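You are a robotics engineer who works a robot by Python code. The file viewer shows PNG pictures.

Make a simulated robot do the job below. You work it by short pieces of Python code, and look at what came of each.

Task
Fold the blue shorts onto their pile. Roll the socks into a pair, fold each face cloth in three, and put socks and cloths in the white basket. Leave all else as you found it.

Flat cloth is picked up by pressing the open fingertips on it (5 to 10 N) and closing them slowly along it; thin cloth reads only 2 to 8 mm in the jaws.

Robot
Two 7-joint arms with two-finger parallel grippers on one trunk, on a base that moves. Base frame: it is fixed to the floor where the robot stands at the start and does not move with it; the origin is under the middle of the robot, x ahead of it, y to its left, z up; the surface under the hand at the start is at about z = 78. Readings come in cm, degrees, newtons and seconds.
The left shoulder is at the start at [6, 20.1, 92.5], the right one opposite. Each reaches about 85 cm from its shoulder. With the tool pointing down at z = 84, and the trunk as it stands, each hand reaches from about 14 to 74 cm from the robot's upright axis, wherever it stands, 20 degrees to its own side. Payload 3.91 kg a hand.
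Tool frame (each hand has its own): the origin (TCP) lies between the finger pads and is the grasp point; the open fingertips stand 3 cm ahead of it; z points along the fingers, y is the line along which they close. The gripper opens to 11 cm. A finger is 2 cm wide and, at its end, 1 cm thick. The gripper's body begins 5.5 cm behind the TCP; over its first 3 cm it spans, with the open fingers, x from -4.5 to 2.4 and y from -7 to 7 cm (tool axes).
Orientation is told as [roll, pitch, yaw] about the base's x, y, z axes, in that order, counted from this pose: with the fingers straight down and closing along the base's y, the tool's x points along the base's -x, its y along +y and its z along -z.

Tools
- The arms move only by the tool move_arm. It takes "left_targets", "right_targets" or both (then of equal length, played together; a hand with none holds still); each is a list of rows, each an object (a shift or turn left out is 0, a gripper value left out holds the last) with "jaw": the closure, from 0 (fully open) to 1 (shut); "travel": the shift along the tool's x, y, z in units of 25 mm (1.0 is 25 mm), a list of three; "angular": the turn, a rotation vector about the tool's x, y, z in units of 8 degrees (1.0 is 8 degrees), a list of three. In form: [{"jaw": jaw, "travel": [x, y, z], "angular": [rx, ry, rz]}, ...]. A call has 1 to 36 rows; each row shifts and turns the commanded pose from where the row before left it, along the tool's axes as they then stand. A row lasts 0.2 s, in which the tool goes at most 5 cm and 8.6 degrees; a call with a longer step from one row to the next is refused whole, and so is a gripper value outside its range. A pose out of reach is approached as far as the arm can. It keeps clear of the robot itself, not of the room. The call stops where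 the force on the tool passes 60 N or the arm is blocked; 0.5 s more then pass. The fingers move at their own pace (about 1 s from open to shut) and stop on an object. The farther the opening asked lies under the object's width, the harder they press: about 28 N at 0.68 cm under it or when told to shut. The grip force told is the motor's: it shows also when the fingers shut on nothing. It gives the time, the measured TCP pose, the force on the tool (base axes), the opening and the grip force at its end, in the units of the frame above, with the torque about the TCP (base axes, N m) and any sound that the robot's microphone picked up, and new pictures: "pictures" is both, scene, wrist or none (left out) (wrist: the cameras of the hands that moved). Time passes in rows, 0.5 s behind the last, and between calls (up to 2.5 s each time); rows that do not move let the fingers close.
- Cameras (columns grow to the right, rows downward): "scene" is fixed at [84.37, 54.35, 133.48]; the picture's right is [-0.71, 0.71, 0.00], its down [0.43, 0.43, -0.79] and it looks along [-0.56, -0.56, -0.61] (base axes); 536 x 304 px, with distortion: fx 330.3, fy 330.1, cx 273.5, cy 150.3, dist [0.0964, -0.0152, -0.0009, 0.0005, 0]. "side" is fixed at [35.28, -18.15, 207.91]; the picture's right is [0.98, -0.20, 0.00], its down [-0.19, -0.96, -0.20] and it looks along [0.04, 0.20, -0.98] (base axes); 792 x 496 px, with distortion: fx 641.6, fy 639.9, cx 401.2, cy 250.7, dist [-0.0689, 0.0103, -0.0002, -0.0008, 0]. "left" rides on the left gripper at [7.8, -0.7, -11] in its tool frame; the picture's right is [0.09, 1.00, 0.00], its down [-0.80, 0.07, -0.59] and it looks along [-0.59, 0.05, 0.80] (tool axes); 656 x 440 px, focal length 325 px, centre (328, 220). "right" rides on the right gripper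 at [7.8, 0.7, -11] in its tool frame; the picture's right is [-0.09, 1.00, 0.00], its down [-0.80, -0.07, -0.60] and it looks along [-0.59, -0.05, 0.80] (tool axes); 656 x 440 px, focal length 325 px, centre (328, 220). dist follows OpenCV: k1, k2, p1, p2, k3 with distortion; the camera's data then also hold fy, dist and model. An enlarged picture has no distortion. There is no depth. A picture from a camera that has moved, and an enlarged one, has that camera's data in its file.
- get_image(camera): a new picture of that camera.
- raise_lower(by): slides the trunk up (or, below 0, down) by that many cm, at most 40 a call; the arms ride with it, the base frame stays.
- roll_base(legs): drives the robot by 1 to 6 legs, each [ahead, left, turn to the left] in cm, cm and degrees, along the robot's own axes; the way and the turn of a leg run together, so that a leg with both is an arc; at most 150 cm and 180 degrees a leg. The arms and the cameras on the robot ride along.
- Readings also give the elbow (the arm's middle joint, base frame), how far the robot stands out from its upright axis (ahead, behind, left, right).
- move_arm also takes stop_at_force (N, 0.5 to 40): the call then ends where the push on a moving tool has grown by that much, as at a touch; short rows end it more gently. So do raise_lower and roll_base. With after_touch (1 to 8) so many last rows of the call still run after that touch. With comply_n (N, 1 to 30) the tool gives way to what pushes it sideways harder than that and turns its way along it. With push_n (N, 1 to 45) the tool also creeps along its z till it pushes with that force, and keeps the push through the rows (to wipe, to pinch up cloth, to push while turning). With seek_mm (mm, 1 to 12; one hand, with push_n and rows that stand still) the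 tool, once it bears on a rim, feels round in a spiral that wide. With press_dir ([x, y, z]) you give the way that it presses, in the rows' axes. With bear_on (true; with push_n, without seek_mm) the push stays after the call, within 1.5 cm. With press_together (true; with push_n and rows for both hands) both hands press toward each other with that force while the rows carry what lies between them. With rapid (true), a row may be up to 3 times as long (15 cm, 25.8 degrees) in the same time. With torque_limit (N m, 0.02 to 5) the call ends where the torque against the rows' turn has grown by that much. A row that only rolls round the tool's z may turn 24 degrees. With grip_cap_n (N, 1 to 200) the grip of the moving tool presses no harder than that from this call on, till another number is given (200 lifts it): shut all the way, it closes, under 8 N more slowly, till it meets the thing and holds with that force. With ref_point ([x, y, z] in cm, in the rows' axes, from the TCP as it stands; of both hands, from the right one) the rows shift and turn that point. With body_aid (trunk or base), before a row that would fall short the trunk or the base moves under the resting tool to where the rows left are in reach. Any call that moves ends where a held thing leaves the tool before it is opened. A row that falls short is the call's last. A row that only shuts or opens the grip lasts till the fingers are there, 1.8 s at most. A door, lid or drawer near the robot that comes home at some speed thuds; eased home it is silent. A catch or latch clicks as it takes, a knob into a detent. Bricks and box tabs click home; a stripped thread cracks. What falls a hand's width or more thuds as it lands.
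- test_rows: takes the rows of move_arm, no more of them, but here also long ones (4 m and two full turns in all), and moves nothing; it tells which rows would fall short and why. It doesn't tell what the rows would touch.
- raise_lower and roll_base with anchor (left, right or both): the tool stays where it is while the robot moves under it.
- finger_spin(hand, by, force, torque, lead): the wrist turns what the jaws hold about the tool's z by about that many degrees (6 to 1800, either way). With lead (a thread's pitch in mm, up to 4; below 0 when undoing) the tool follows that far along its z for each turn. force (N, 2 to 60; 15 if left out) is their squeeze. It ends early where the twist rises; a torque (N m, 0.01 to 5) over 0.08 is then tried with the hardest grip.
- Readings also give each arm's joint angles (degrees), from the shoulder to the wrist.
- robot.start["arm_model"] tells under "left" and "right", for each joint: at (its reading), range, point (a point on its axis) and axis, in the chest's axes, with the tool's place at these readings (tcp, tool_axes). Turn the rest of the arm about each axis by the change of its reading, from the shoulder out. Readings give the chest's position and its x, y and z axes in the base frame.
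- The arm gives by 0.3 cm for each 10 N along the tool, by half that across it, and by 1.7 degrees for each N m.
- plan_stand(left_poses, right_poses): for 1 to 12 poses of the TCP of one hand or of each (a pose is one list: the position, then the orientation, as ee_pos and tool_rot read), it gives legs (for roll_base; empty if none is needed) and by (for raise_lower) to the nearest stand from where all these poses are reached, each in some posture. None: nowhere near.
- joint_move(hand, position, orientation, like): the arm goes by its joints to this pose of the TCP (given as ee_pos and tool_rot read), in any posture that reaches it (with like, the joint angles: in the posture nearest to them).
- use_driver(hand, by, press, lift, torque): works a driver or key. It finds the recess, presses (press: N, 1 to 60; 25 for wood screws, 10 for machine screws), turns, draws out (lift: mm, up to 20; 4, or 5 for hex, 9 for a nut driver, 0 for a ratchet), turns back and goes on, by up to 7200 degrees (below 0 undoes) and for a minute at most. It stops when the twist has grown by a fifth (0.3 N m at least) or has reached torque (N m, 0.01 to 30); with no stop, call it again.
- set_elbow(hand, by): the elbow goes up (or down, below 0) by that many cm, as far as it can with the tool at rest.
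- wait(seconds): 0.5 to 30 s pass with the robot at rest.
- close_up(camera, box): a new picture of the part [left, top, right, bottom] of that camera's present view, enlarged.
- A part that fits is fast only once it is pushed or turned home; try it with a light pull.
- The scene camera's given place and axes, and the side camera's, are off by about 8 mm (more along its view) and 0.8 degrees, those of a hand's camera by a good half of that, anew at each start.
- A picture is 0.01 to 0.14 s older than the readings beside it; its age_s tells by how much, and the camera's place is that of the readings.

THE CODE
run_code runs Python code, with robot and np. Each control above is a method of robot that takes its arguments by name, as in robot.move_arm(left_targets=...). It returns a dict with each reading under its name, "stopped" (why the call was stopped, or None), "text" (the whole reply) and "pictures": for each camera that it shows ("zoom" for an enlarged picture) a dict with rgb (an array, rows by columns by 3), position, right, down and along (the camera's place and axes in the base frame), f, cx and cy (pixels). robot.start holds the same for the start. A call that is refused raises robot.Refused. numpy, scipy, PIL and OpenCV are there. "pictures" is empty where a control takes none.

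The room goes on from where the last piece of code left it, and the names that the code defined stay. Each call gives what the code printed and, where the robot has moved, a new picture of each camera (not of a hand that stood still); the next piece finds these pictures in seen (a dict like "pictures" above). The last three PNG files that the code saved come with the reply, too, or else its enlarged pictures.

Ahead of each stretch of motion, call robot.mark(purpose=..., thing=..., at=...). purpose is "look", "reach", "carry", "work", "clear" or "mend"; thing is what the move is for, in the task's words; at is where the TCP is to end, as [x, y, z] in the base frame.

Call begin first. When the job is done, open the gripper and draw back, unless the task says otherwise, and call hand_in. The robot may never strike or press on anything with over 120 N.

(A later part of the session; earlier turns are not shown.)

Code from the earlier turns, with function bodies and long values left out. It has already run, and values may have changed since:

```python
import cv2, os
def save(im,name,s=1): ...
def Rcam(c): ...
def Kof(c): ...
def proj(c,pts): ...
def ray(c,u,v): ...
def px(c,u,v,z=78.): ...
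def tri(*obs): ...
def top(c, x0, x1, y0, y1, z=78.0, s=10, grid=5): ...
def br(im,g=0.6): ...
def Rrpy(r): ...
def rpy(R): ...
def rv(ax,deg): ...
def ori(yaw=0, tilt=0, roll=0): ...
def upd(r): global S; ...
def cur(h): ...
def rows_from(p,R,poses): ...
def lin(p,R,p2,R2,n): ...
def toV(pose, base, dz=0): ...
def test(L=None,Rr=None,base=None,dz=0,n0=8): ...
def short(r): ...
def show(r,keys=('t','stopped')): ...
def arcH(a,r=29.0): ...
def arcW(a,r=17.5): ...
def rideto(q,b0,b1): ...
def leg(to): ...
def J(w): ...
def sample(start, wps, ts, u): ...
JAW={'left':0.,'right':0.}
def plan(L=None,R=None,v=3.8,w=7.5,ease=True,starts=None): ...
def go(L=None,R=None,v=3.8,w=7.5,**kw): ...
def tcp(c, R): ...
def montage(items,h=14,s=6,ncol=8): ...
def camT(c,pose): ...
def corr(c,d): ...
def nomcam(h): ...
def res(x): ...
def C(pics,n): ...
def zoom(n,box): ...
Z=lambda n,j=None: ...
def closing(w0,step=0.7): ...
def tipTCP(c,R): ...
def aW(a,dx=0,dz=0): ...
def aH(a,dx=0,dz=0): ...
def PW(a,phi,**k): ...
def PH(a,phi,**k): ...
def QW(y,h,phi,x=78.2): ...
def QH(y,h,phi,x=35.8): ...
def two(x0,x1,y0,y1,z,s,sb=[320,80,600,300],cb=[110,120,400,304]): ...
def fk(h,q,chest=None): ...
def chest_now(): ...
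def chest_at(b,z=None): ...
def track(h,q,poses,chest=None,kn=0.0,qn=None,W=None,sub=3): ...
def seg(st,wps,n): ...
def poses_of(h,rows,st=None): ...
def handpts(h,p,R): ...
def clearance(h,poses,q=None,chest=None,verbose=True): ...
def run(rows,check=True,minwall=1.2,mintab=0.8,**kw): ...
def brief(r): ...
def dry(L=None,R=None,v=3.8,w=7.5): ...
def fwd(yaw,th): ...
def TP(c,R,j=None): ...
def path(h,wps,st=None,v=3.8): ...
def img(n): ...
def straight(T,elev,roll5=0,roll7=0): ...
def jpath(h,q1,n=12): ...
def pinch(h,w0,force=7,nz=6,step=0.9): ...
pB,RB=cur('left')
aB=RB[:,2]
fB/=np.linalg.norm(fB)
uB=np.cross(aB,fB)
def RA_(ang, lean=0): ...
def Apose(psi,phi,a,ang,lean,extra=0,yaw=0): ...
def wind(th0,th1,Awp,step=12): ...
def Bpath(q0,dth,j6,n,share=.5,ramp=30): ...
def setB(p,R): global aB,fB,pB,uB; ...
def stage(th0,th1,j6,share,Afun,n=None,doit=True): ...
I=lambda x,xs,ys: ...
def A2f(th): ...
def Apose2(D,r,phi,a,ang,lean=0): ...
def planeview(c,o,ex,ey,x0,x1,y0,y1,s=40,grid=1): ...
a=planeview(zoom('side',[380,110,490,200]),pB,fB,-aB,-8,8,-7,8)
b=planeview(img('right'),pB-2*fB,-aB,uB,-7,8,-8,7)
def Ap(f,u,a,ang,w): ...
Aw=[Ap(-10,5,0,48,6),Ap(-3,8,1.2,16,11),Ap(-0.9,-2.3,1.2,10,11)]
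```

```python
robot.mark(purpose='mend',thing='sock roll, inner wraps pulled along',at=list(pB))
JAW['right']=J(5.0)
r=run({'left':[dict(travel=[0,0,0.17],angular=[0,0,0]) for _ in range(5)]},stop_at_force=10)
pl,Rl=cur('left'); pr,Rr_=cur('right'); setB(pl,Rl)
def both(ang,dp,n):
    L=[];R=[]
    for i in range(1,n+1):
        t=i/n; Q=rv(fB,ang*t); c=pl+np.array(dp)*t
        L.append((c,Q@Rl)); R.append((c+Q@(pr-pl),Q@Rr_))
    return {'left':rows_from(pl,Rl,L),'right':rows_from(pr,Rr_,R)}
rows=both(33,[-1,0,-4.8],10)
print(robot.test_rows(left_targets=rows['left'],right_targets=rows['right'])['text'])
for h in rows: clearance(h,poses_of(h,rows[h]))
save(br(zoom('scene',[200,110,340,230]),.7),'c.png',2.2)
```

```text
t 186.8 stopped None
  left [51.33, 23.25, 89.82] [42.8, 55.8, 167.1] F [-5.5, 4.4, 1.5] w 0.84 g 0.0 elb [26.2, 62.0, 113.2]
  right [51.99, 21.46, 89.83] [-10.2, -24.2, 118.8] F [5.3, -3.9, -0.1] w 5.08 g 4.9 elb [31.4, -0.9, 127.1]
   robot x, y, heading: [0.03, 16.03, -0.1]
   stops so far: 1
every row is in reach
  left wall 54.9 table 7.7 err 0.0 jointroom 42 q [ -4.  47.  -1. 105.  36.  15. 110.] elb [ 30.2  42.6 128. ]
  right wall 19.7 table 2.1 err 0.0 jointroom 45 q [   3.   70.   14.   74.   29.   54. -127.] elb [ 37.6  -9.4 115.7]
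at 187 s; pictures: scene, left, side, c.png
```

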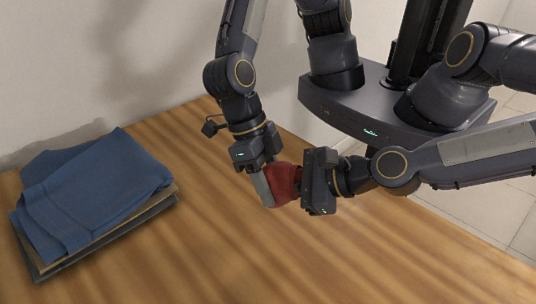

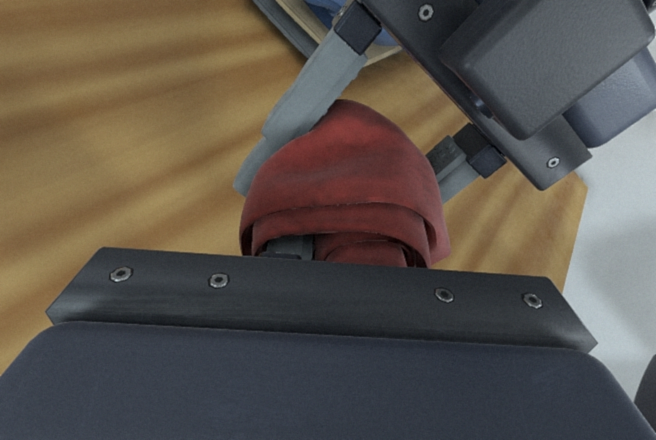

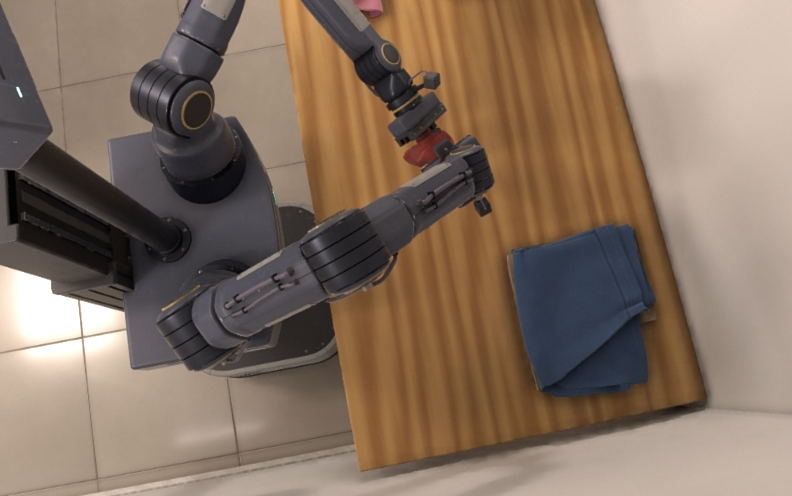

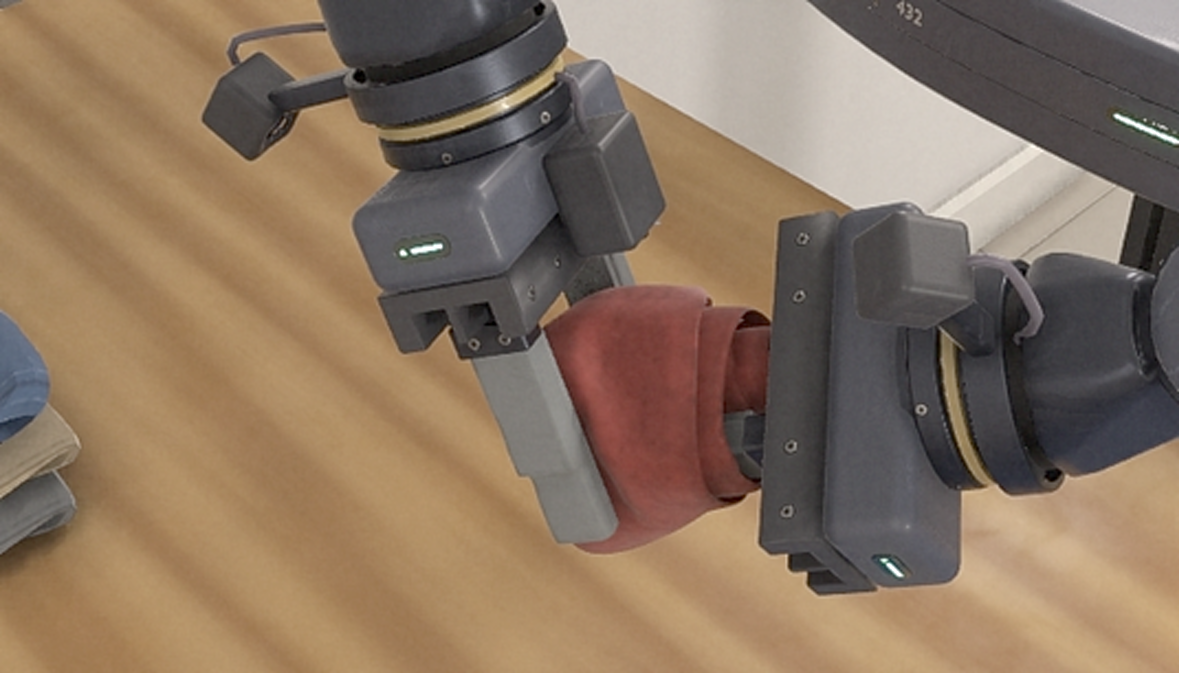

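```python
r=run({'right':Z(1,J(5.9))})
pl,Rl=cur('left'); pr,Rr_=cur('right'); setB(pl,Rl)
rows=both(33,[-1,0,-4.8],10); r=run(rows)
save(br(zoom('scene',[190,110,340,240]),.7),'c.png',2.2)
save(br(zoom('right',[200,40,480,280]),.7),'b.png',1.5)
```

```text
t 188.0 stopped None
  left [51.49, 23.08, 89.84] [43.0, 55.7, 167.3] F [-0.6, 0.5, -1.1] w 0.49 g 4.2 elb [26.39, 61.8, 113.1]
  right [51.81, 21.69, 89.96] [-10.1, -24.2, 119.3] F [0.8, -0.2, -0.2] w 5.88 g 0.1 elb [31.4, -0.8, 127.2]
   robot x, y, heading: [0.03, 16.03, -0.1]
   stops so far: 1
t 191.5 stopped None
  left [50.43, 23.05, 85.01] [15.2, 29.2, 147.7] F [0.1, 0.7, -0.2] w 0.94 g 0.0 elb [30.0, 42.3, 128.1]
  right [50.74, 21.9, 84.3] [-11.0, -57.4, 119.7] F [0.6, -0.1, 0.4] w 5.92 g 0.5 elb [37.3, -9.7, 115.8]
   robot x, y, heading: [0.03, 16.03, -0.1]
   stops so far: 1
at 192 s; pictures: scene, right, left, side, c.png, b.png
```

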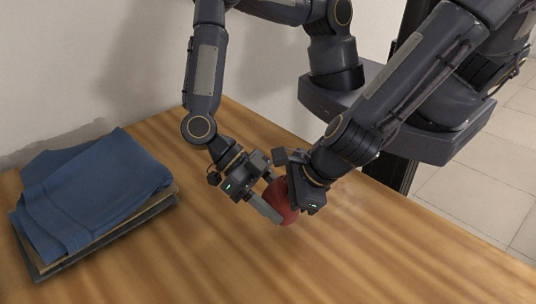

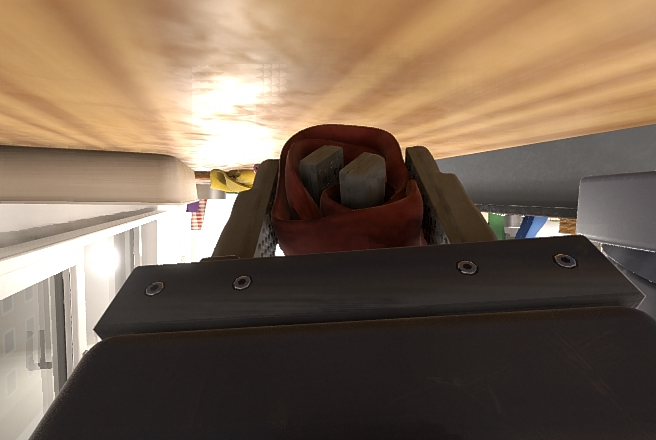

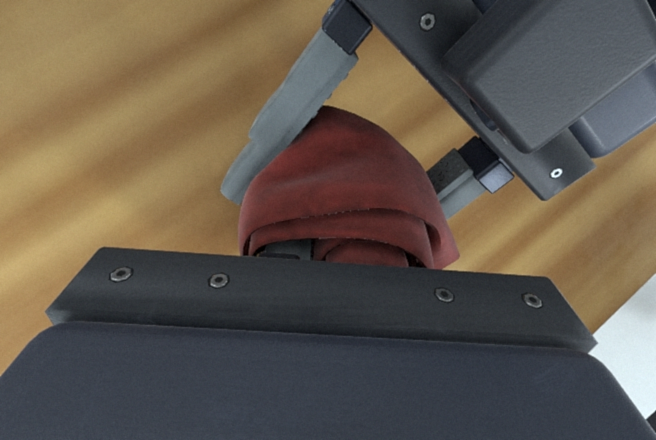

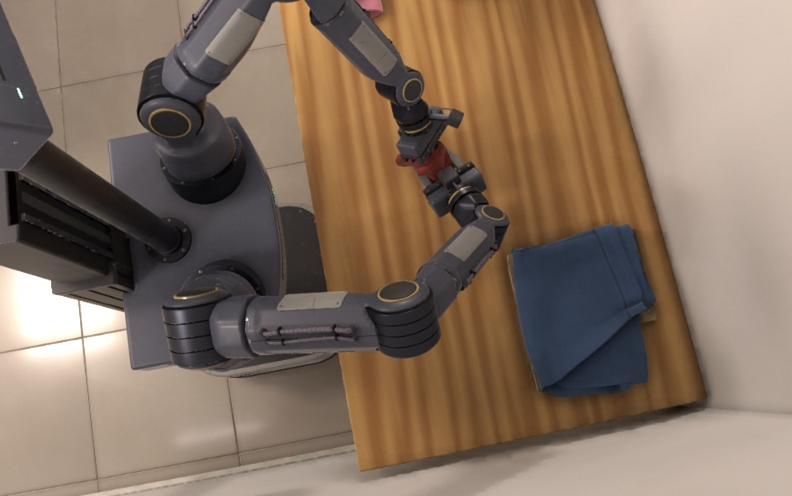

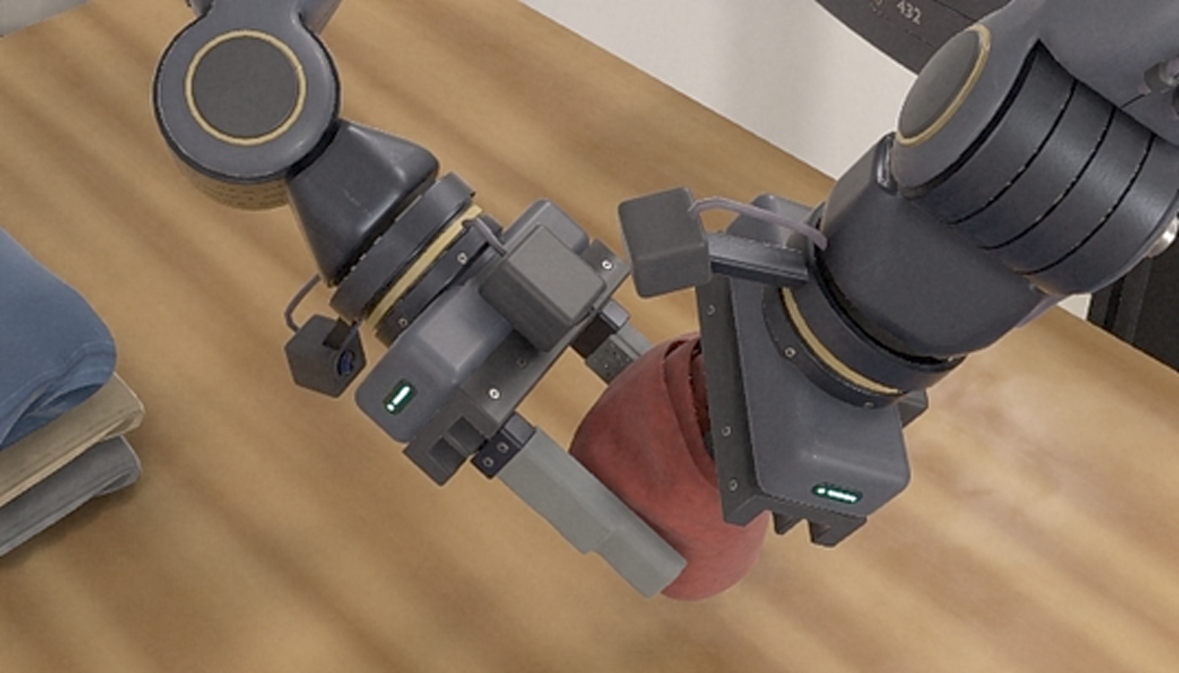

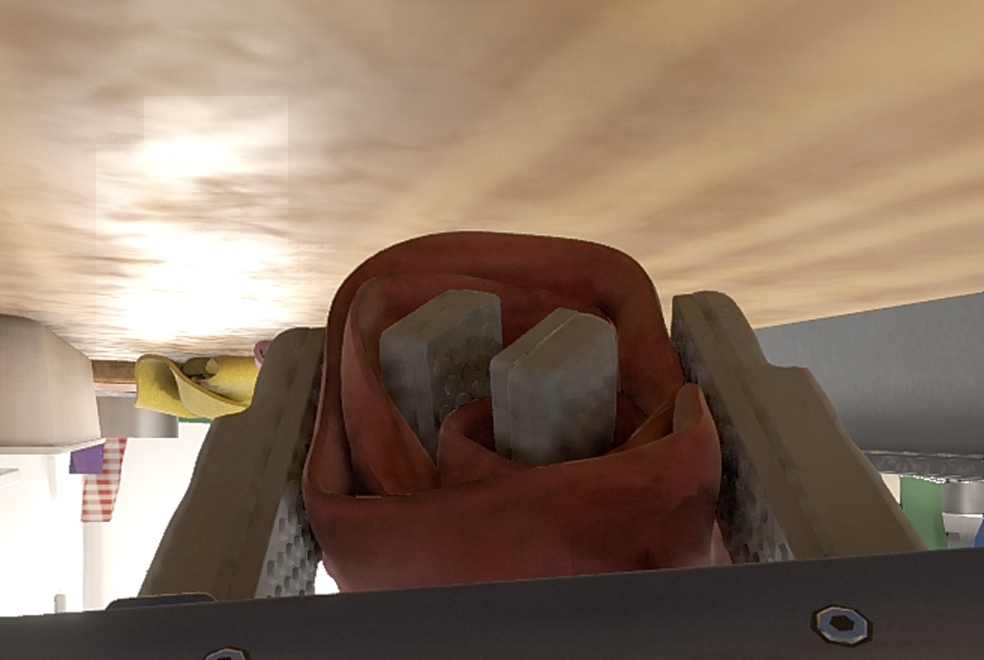

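```python
r=run({'left':Z(1,J(2.0))+Z(1,J(0.75))+Z(1),'right':Z(1,J(7.0))+Z(2,J(6.6))})
save(br(zoom('scene',[190,110,340,240]),.7),'c.png',2.2)
save(br(zoom('right',[200,40,480,280]),.6),'b.png',1.5)
```

```text
t 194.2 stopped None
  left [50.47, 22.99, 85.01] [14.9, 29.3, 147.5] F [0.0, 0.6, -0.4] w 0.73 g 0.4 elb [30.0, 42.3, 128.1]
  right [50.71, 21.88, 84.32] [-10.6, -57.5, 119.3] F [0.8, 0.0, 0.1] w 6.61 g 0.1 elb [37.3, -9.7, 115.8]
   robot x, y, heading: [0.03, 16.03, -0.1]
   stops so far: 1
at 194 s; pictures: scene, right, side, c.png, b.png
```

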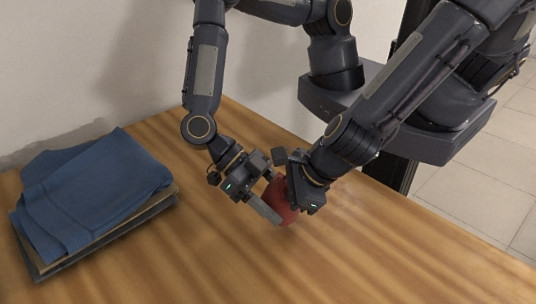

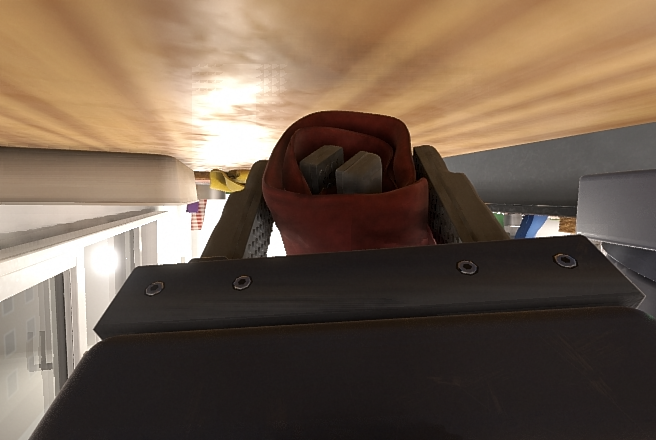

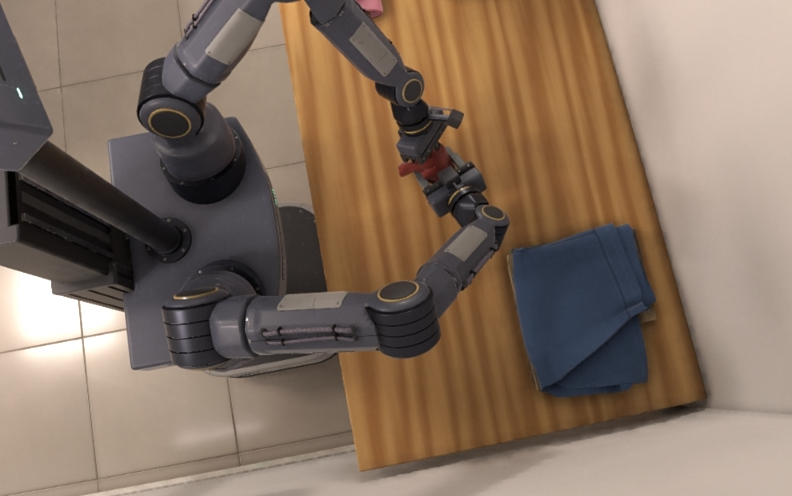

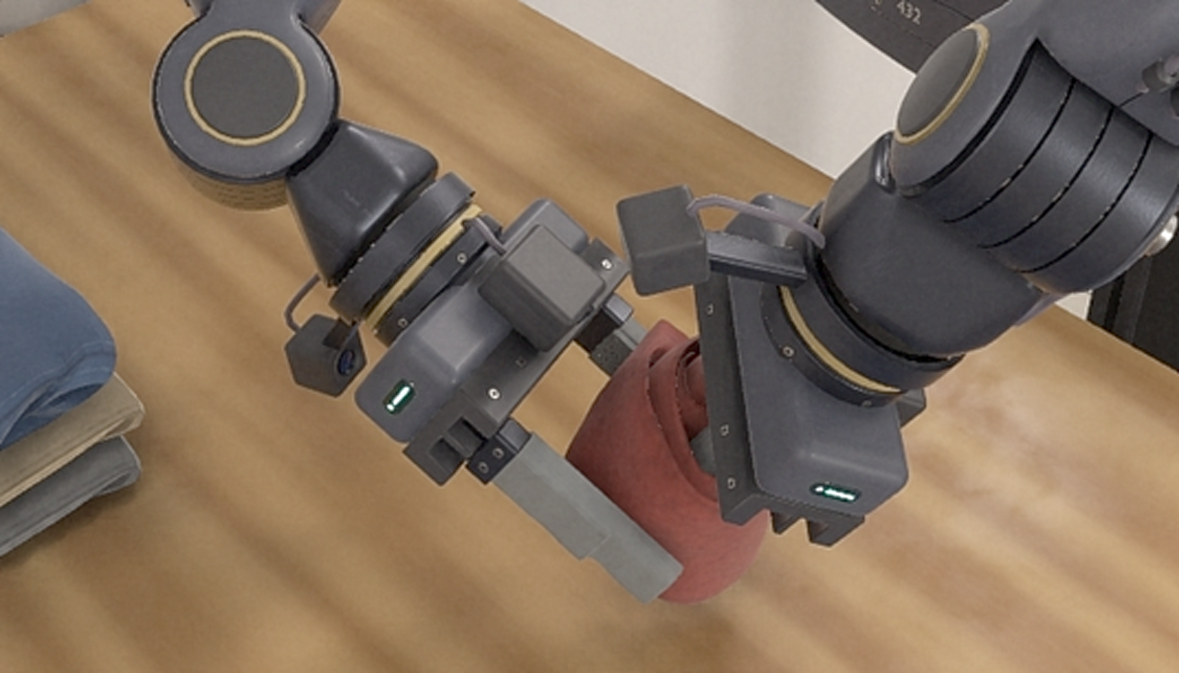

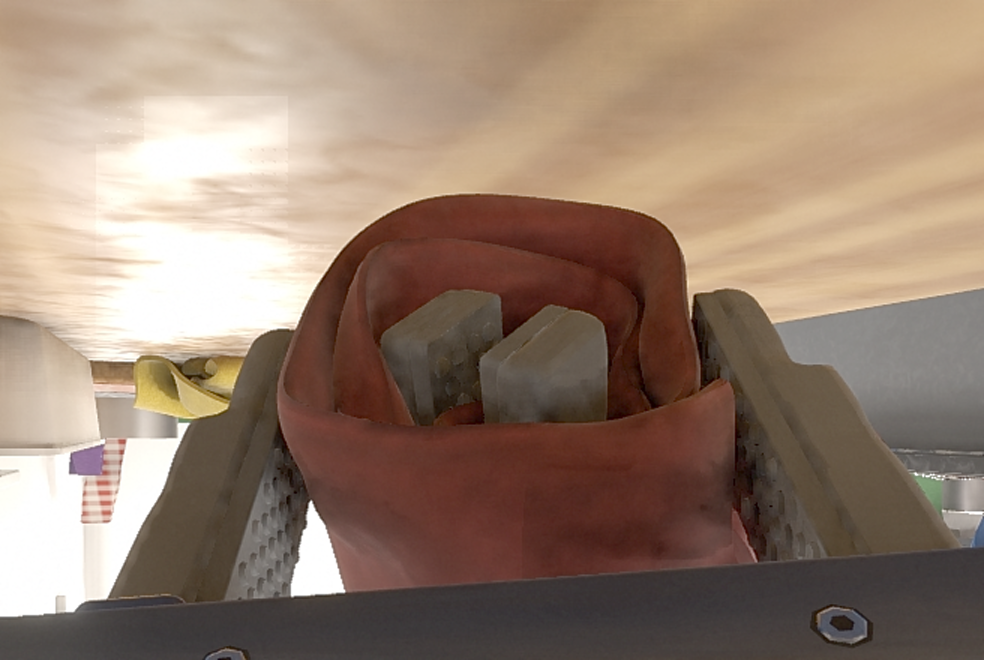

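```python
robot.mark(purpose='clear',thing='left fingers out of the sock roll',at=list(cur('left')[0]-12*cur('left')[1][:,2]))
wig=[.5,-1,1,-1,1,-1,1,-.5]
r=run({'left':Z(1,J(1.25))+[dict(travel=[0,0,-0.1],angular=[0,0,0.9*k],jaw=J(1.25)) for k in wig],'right':Z(9,J(6.2))})
save(br(zoom('scene',[190,110,340,240]),.7),'c.png',2.2)
save(br(zoom('right',[200,40,480,280]),.6),'b.png',1.5)
```

```text
t 197.1 stopped None
  left [49.98, 24.0, 86.73] [15.1, 29.4, 147.8] F [-0.2, 0.6, -0.6] w 1.26 g 0.0 elb [28.6, 42.6, 129.5]
  right [50.72, 21.88, 84.36] [-10.7, -57.7, 119.5] F [0.6, 0.3, 0.5] w 6.23 g 0.1 elb [37.3, -9.7, 115.8]
   robot x, y, heading: [0.03, 16.03, -0.1]
   stops so far: 1
at 197 s; pictures: scene, right, left, side, c.png, b.png
```

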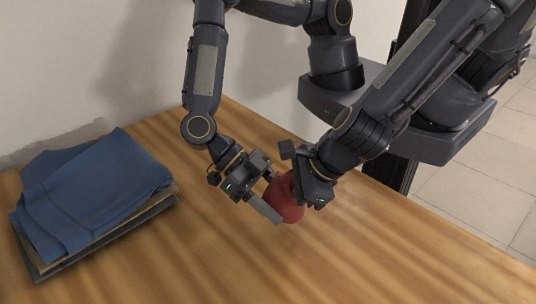

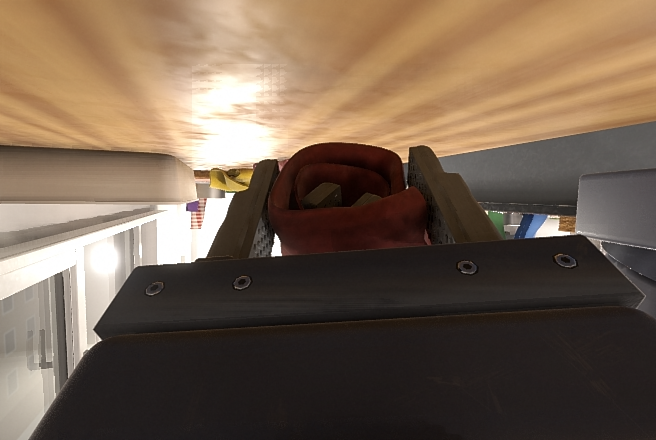

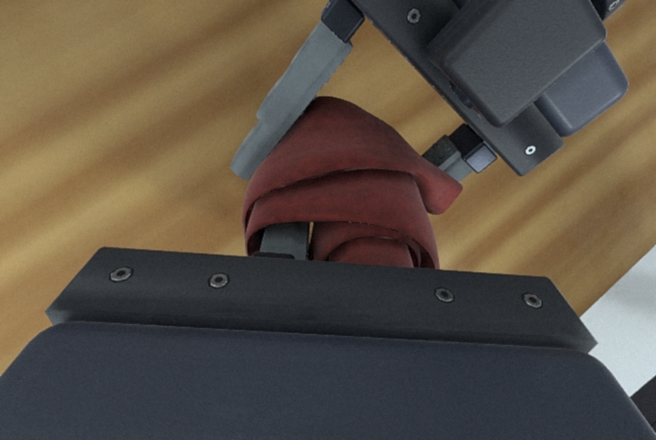

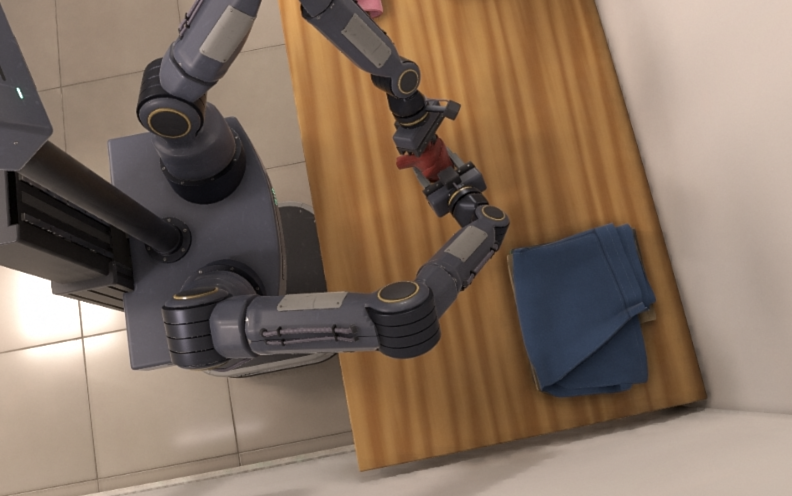

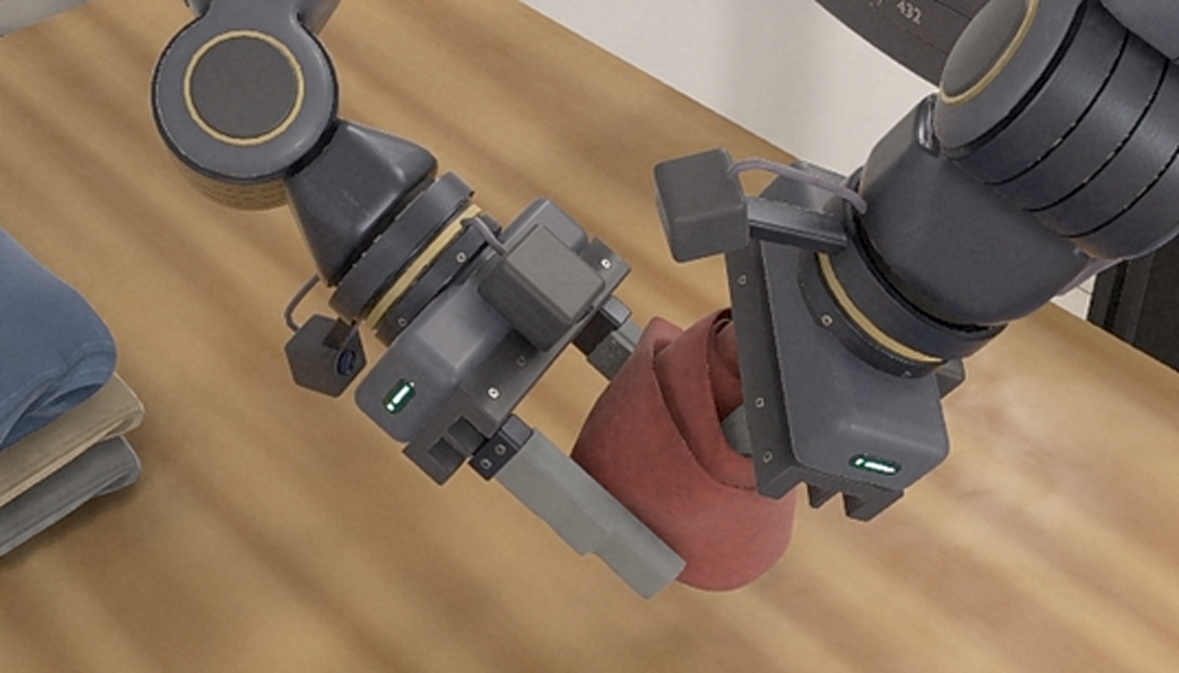

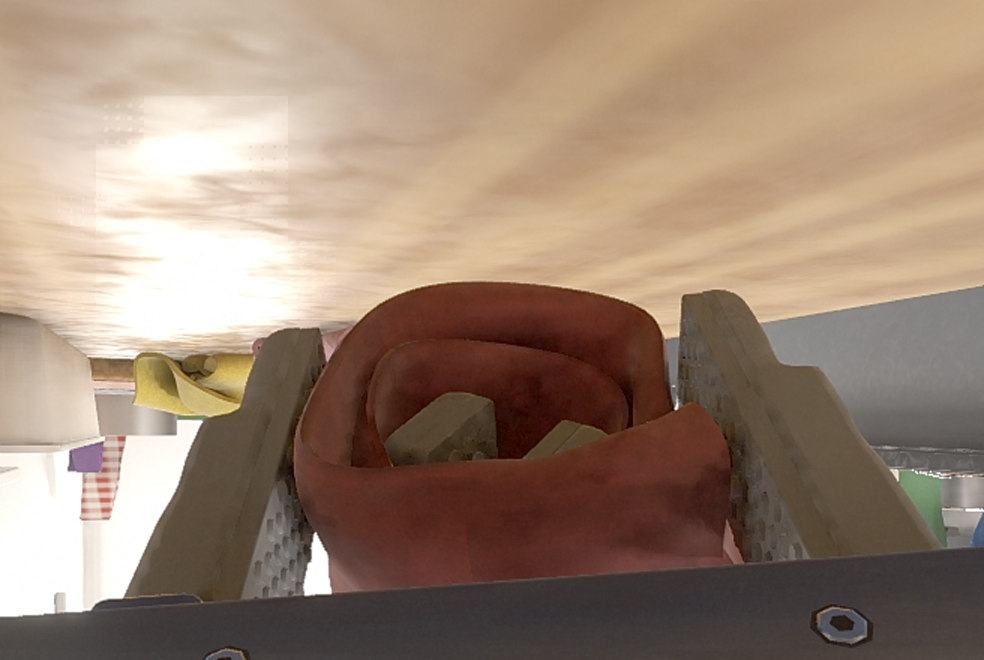

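```python
from scipy.spatial import cKDTree
def box(x0,x1,y0,y1,z0,z1,d=.5):
    g=np.stack(np.meshgrid(*[np.linspace(a,b,max(2,int((b-a)/d)+1)) for a,b in((x0,x1),(y0,y1),(z0,z1))]),-1).reshape(-1,3)
    m=(np.isclose(g,[x0,y0,z0])|np.isclose(g,[x1,y1,z1])).any(1); return g[m]
def cloud(h,p,R,w,fingers=True):
    sg=-1 if h=='left' else 1
    c=[box(-2.6,2.4,-7,7,-8.5,-5.5),box(-3.2,3.2,-6,6,-11,-7.5),box(-5.2,-2.5,-2,2,-11,-6),box(-4,4,-4,4,-22,-11,1),box(3,10.4,.7*sg-2,.7*sg+2,-14.5,-9.5)]
    if fingers: c+=[box(-1,1,w/2,w/2+1.5,-5.5,1.2),box(-1,1,-w/2-1.5,-w/2,-5.5,1.2),box(-1,1,w/2,w/2+1,1.2,3),box(-1,1,-w/2-1,-w/2,1.2,3)]
    return np.vstack(c)@R.T+p
def gap(PL,wl,PR,wr,fingers=True): return float(cKDTree(cloud('left',PL[0],PL[1],wl,fingers)).query(cloud('right',PR[0],PR[1],wr,fingers))[0].min())
pl,Rl=cur('left'); pr,Rr_=cur('right'); setB(pl,Rl)
print('now',gap((pl,Rl),1.25,(pr,Rr_),6.2),gap((pl,Rl),1.25,(pr,Rr_),6.2,False), 'A pad centre in B',np.round(Rl.T@(pr-pl),1))
piv=pl+3.2*aB
for ang in(10,15,20,25,30):
  for back in(0,1.5):
    Q=rv(fB,ang); p2=piv+Q@(pl-piv)+back*(Q@aB); R2_=Q@Rl
    rows={'left':rows_from(pl,Rl,lin(pl,Rl,p2,R2_,5)),'right':Z(5)}
    print(ang,back,round(gap((p2,R2_),1.25,(pr,Rr_),6.2),1),round(gap((p2,R2_),1.25,(pr,Rr_),6.2,False),1),short(robot.test_rows(left_targets=rows['left'])))
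save(br(zoom('left',[220,120,470,290]),.6),'a.png',1.8); save(br(zoom('side',[380,110,490,220]),.6),'b.png',1.3)
```

```text
now 0.9432240691898031 3.961939657207257 A pad centre in B [0.4 0.6 3.2]
10 0 0.9 2.7 OK
10 1.5 0.5 1.4 OK
15 0 0.9 2.1 OK
15 1.5 0.5 0.7 OK
20 0 0.9 1.5 OK
20 1.5 0.2 0.2 OK
25 0 0.8 0.9 OK
25 1.5 0.1 0.1 OK
30 0 0.3 0.3 OK
30 1.5 0.1 0.1 OK
at 197 s; pictures: scene, side, a.png, b.png
```

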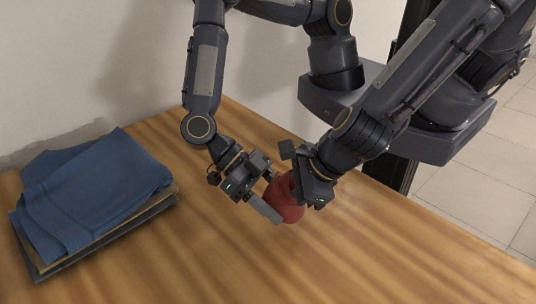

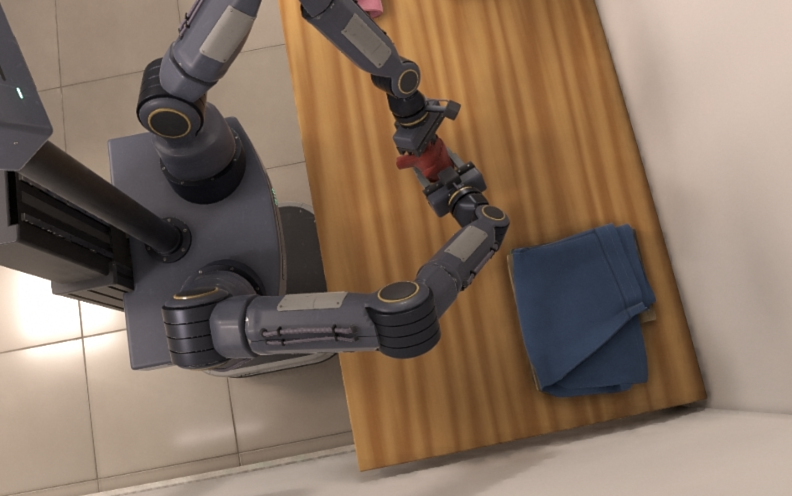

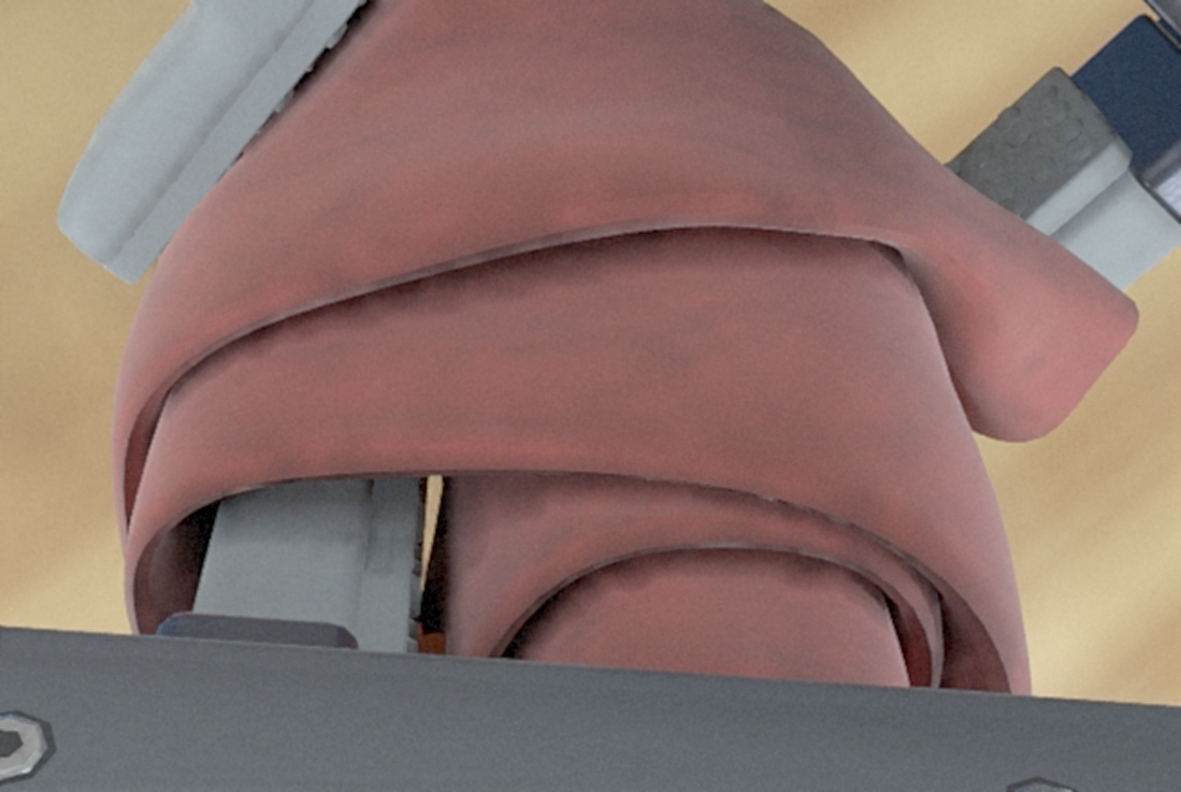

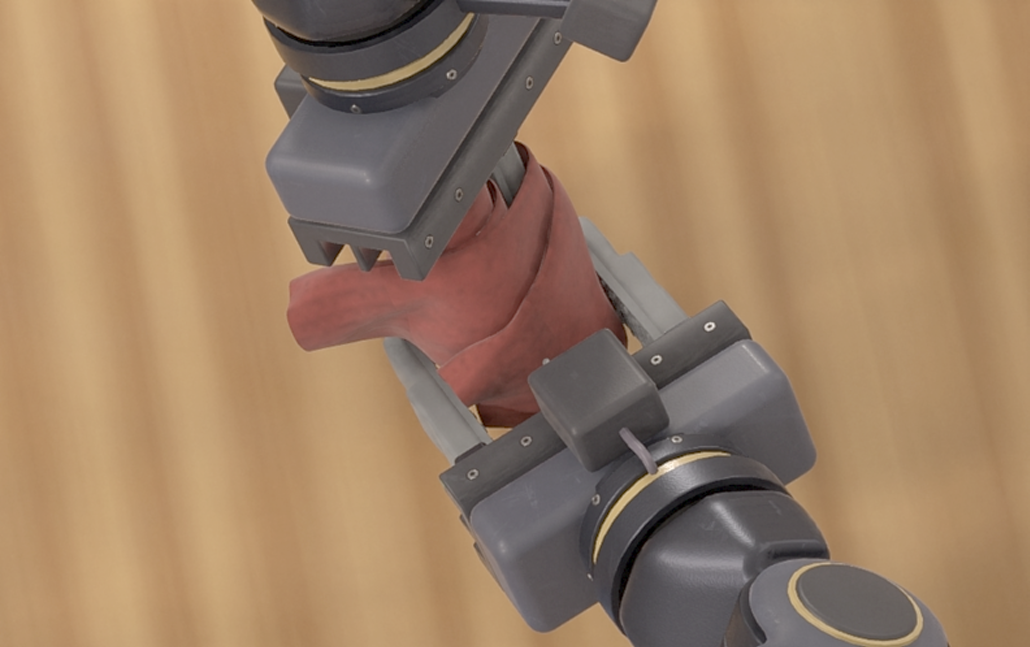

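```python
robot.mark(purpose='mend',thing='sock roll, clings to the left finger',at=list(pl))
Q=rv(fB,20); p2=piv+Q@(pl-piv)-0.3*(Q@aB); R2_=Q@Rl
for back in(0,20,40,60,80,100,120,140): print(back,round(gap((p2,R2_@rv([0,0,1],back+1e-6)),1.5,(pr,Rr_),7.8),1),end=' | ')
rows={'left':rows_from(pl,Rl,[(*q,J(1.5)) for q in lin(pl,Rl,p2,R2_,5)])+Z(2),'right':Z(7,J(7.8))}
r=run(rows)
save(br(zoom('scene',[190,110,340,240]),.7),'c.png',2.2)
save(br(zoom('left',[200,80,500,290]),.6),'a.png',1.5)
```

```text
0 1.6 | 20 1.4 | 40 1.5 | 60 1.4 | 80 1.4 | 100 0.8 | 120 0.9 | 140 0.8 | t 200.3 stopped None
  left [50.36, 23.2, 87.46] [5.4, 11.4, 144.2] F [0.1, 0.1, -0.1] w 1.44 g 0.0 elb [27.2, 29.8, 130.8]
  right [50.73, 21.83, 84.39] [-10.6, -57.7, 119.4] F [0.5, 0.1, 0.4] w 7.8 g 0.1 elb [37.3, -9.7, 115.8]
   robot x, y, heading: [0.03, 16.03, -0.1]
   stops so far: 1
at 200 s; pictures: scene, right, left, side, c.png, a.png
```

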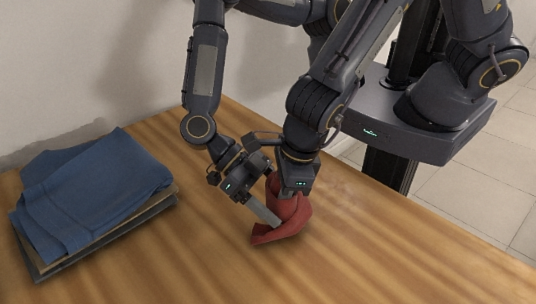

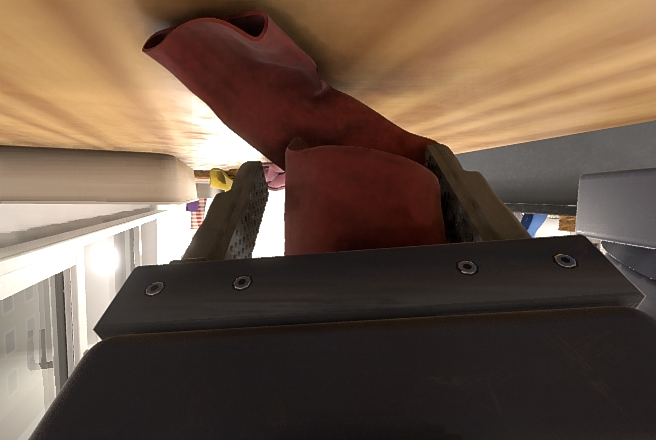

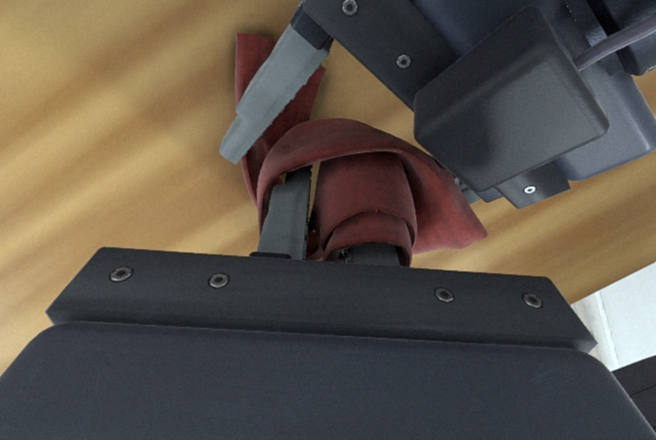

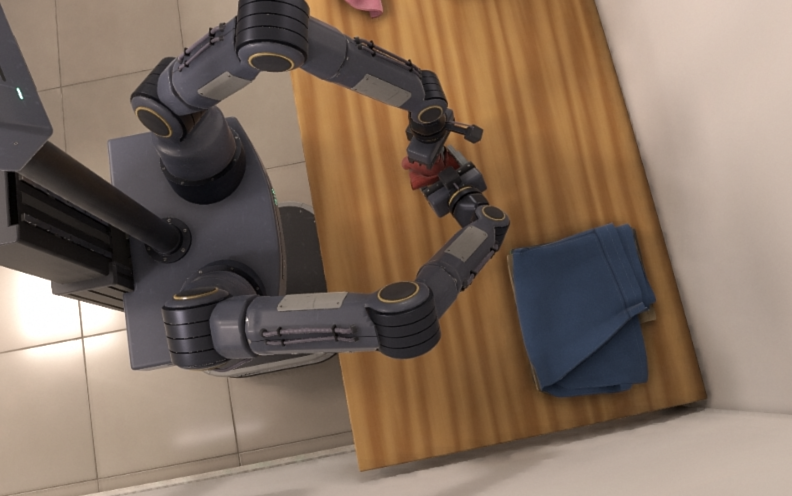

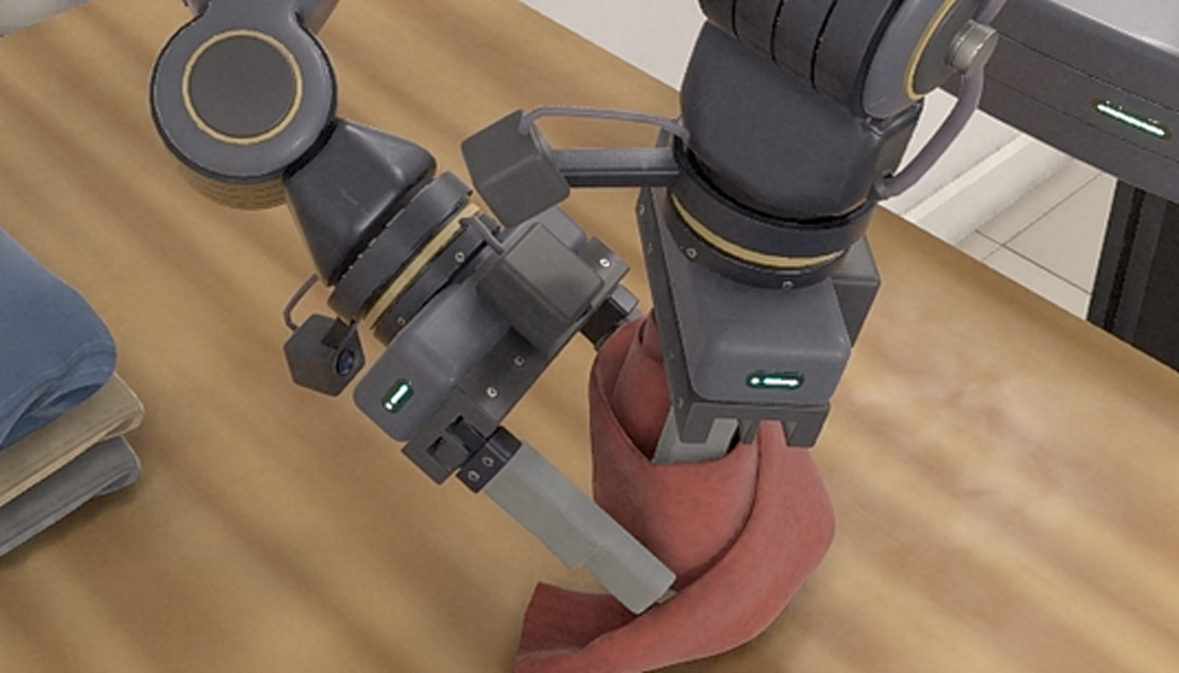

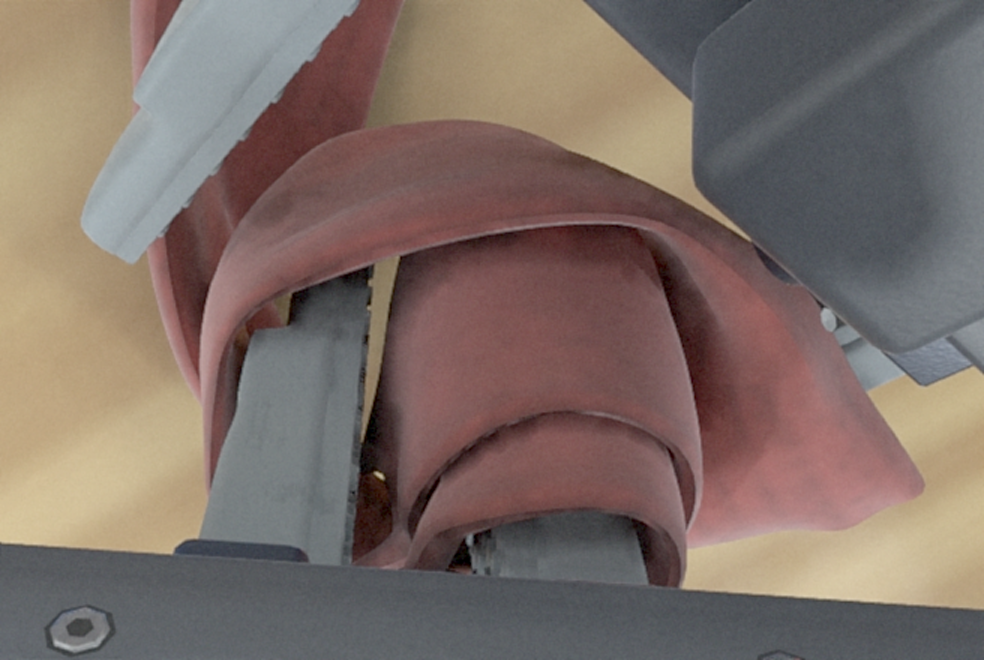

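```python
robot.mark(purpose='mend',thing='socks, came unwound; hang them out to wind again',at=[48,24,112])
r=run({'left':Z(1,1.0)})
pl,Rl=cur('left'); pr,Rr_=cur('right')
R=[(pr-6*Rr_[:,2]+[0,0,0.5],Rr_,J(7.8)),([53,8,94],ori(105,25),J(6)),([53,4,98],ori(95,10),J(5.5))]
L=[(pl+[0,0,1],Rl,1.),(pl+[0,1,12],Rl,1.),(pl+[0,1,25],rv(fB,-15)@Rl,1.)]
dry(L,R,v=3); go(L,R,v=3)
save(br(zoom('scene',[190,40,400,260]),.7),'c.png',2.4)
```

```text
t 201.2 stopped None
  left [50.33, 23.16, 87.45] [5.5, 11.3, 144.3] F [0.1, 0.3, 0.1] w 0.38 g 28.2 elb [27.2, 29.8, 130.7]
  right [50.73, 21.83, 84.39] [-10.6, -57.7, 119.4] F [0.5, 0.2, 0.4] w 7.8 g 0.1 elb [37.3, -9.7, 115.8]
   robot x, y, heading: [0.03, 16.03, -0.1]
   stops so far: 1
12 rows every row is in reach
  left wall 52.7 table 13.4 err 0.0 jointroom 28 q [-44.  25. -38.  86.  20.  61. 144.] elb [ 15.8  37.4 137.7]
  right wall 17.0 table 3.3 err 0.0 jointroom 45 q [-20.  40. -15.  81.  -1.  62. -86.] elb [ 26.3  -6.1 132.3]
t 204.1 stopped None
  left [50.25, 24.21, 112.47] [12.0, 24.9, 146.4] F [0.1, 0.5, -0.7] w 0.38 g 28.6 elb [15.3, 37.6, 137.8]
  right [52.92, 4.04, 98.01] [-0.2, -10.0, 94.8] F [0.3, -0.1, -0.2] w 5.49 g 0.0 elb [25.9, -6.31, 132.4]
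   robot x, y, heading: [0.03, 16.03, -0.1]
   stops so far: 1
at 204 s; pictures: scene, right, left, side, c.png
```

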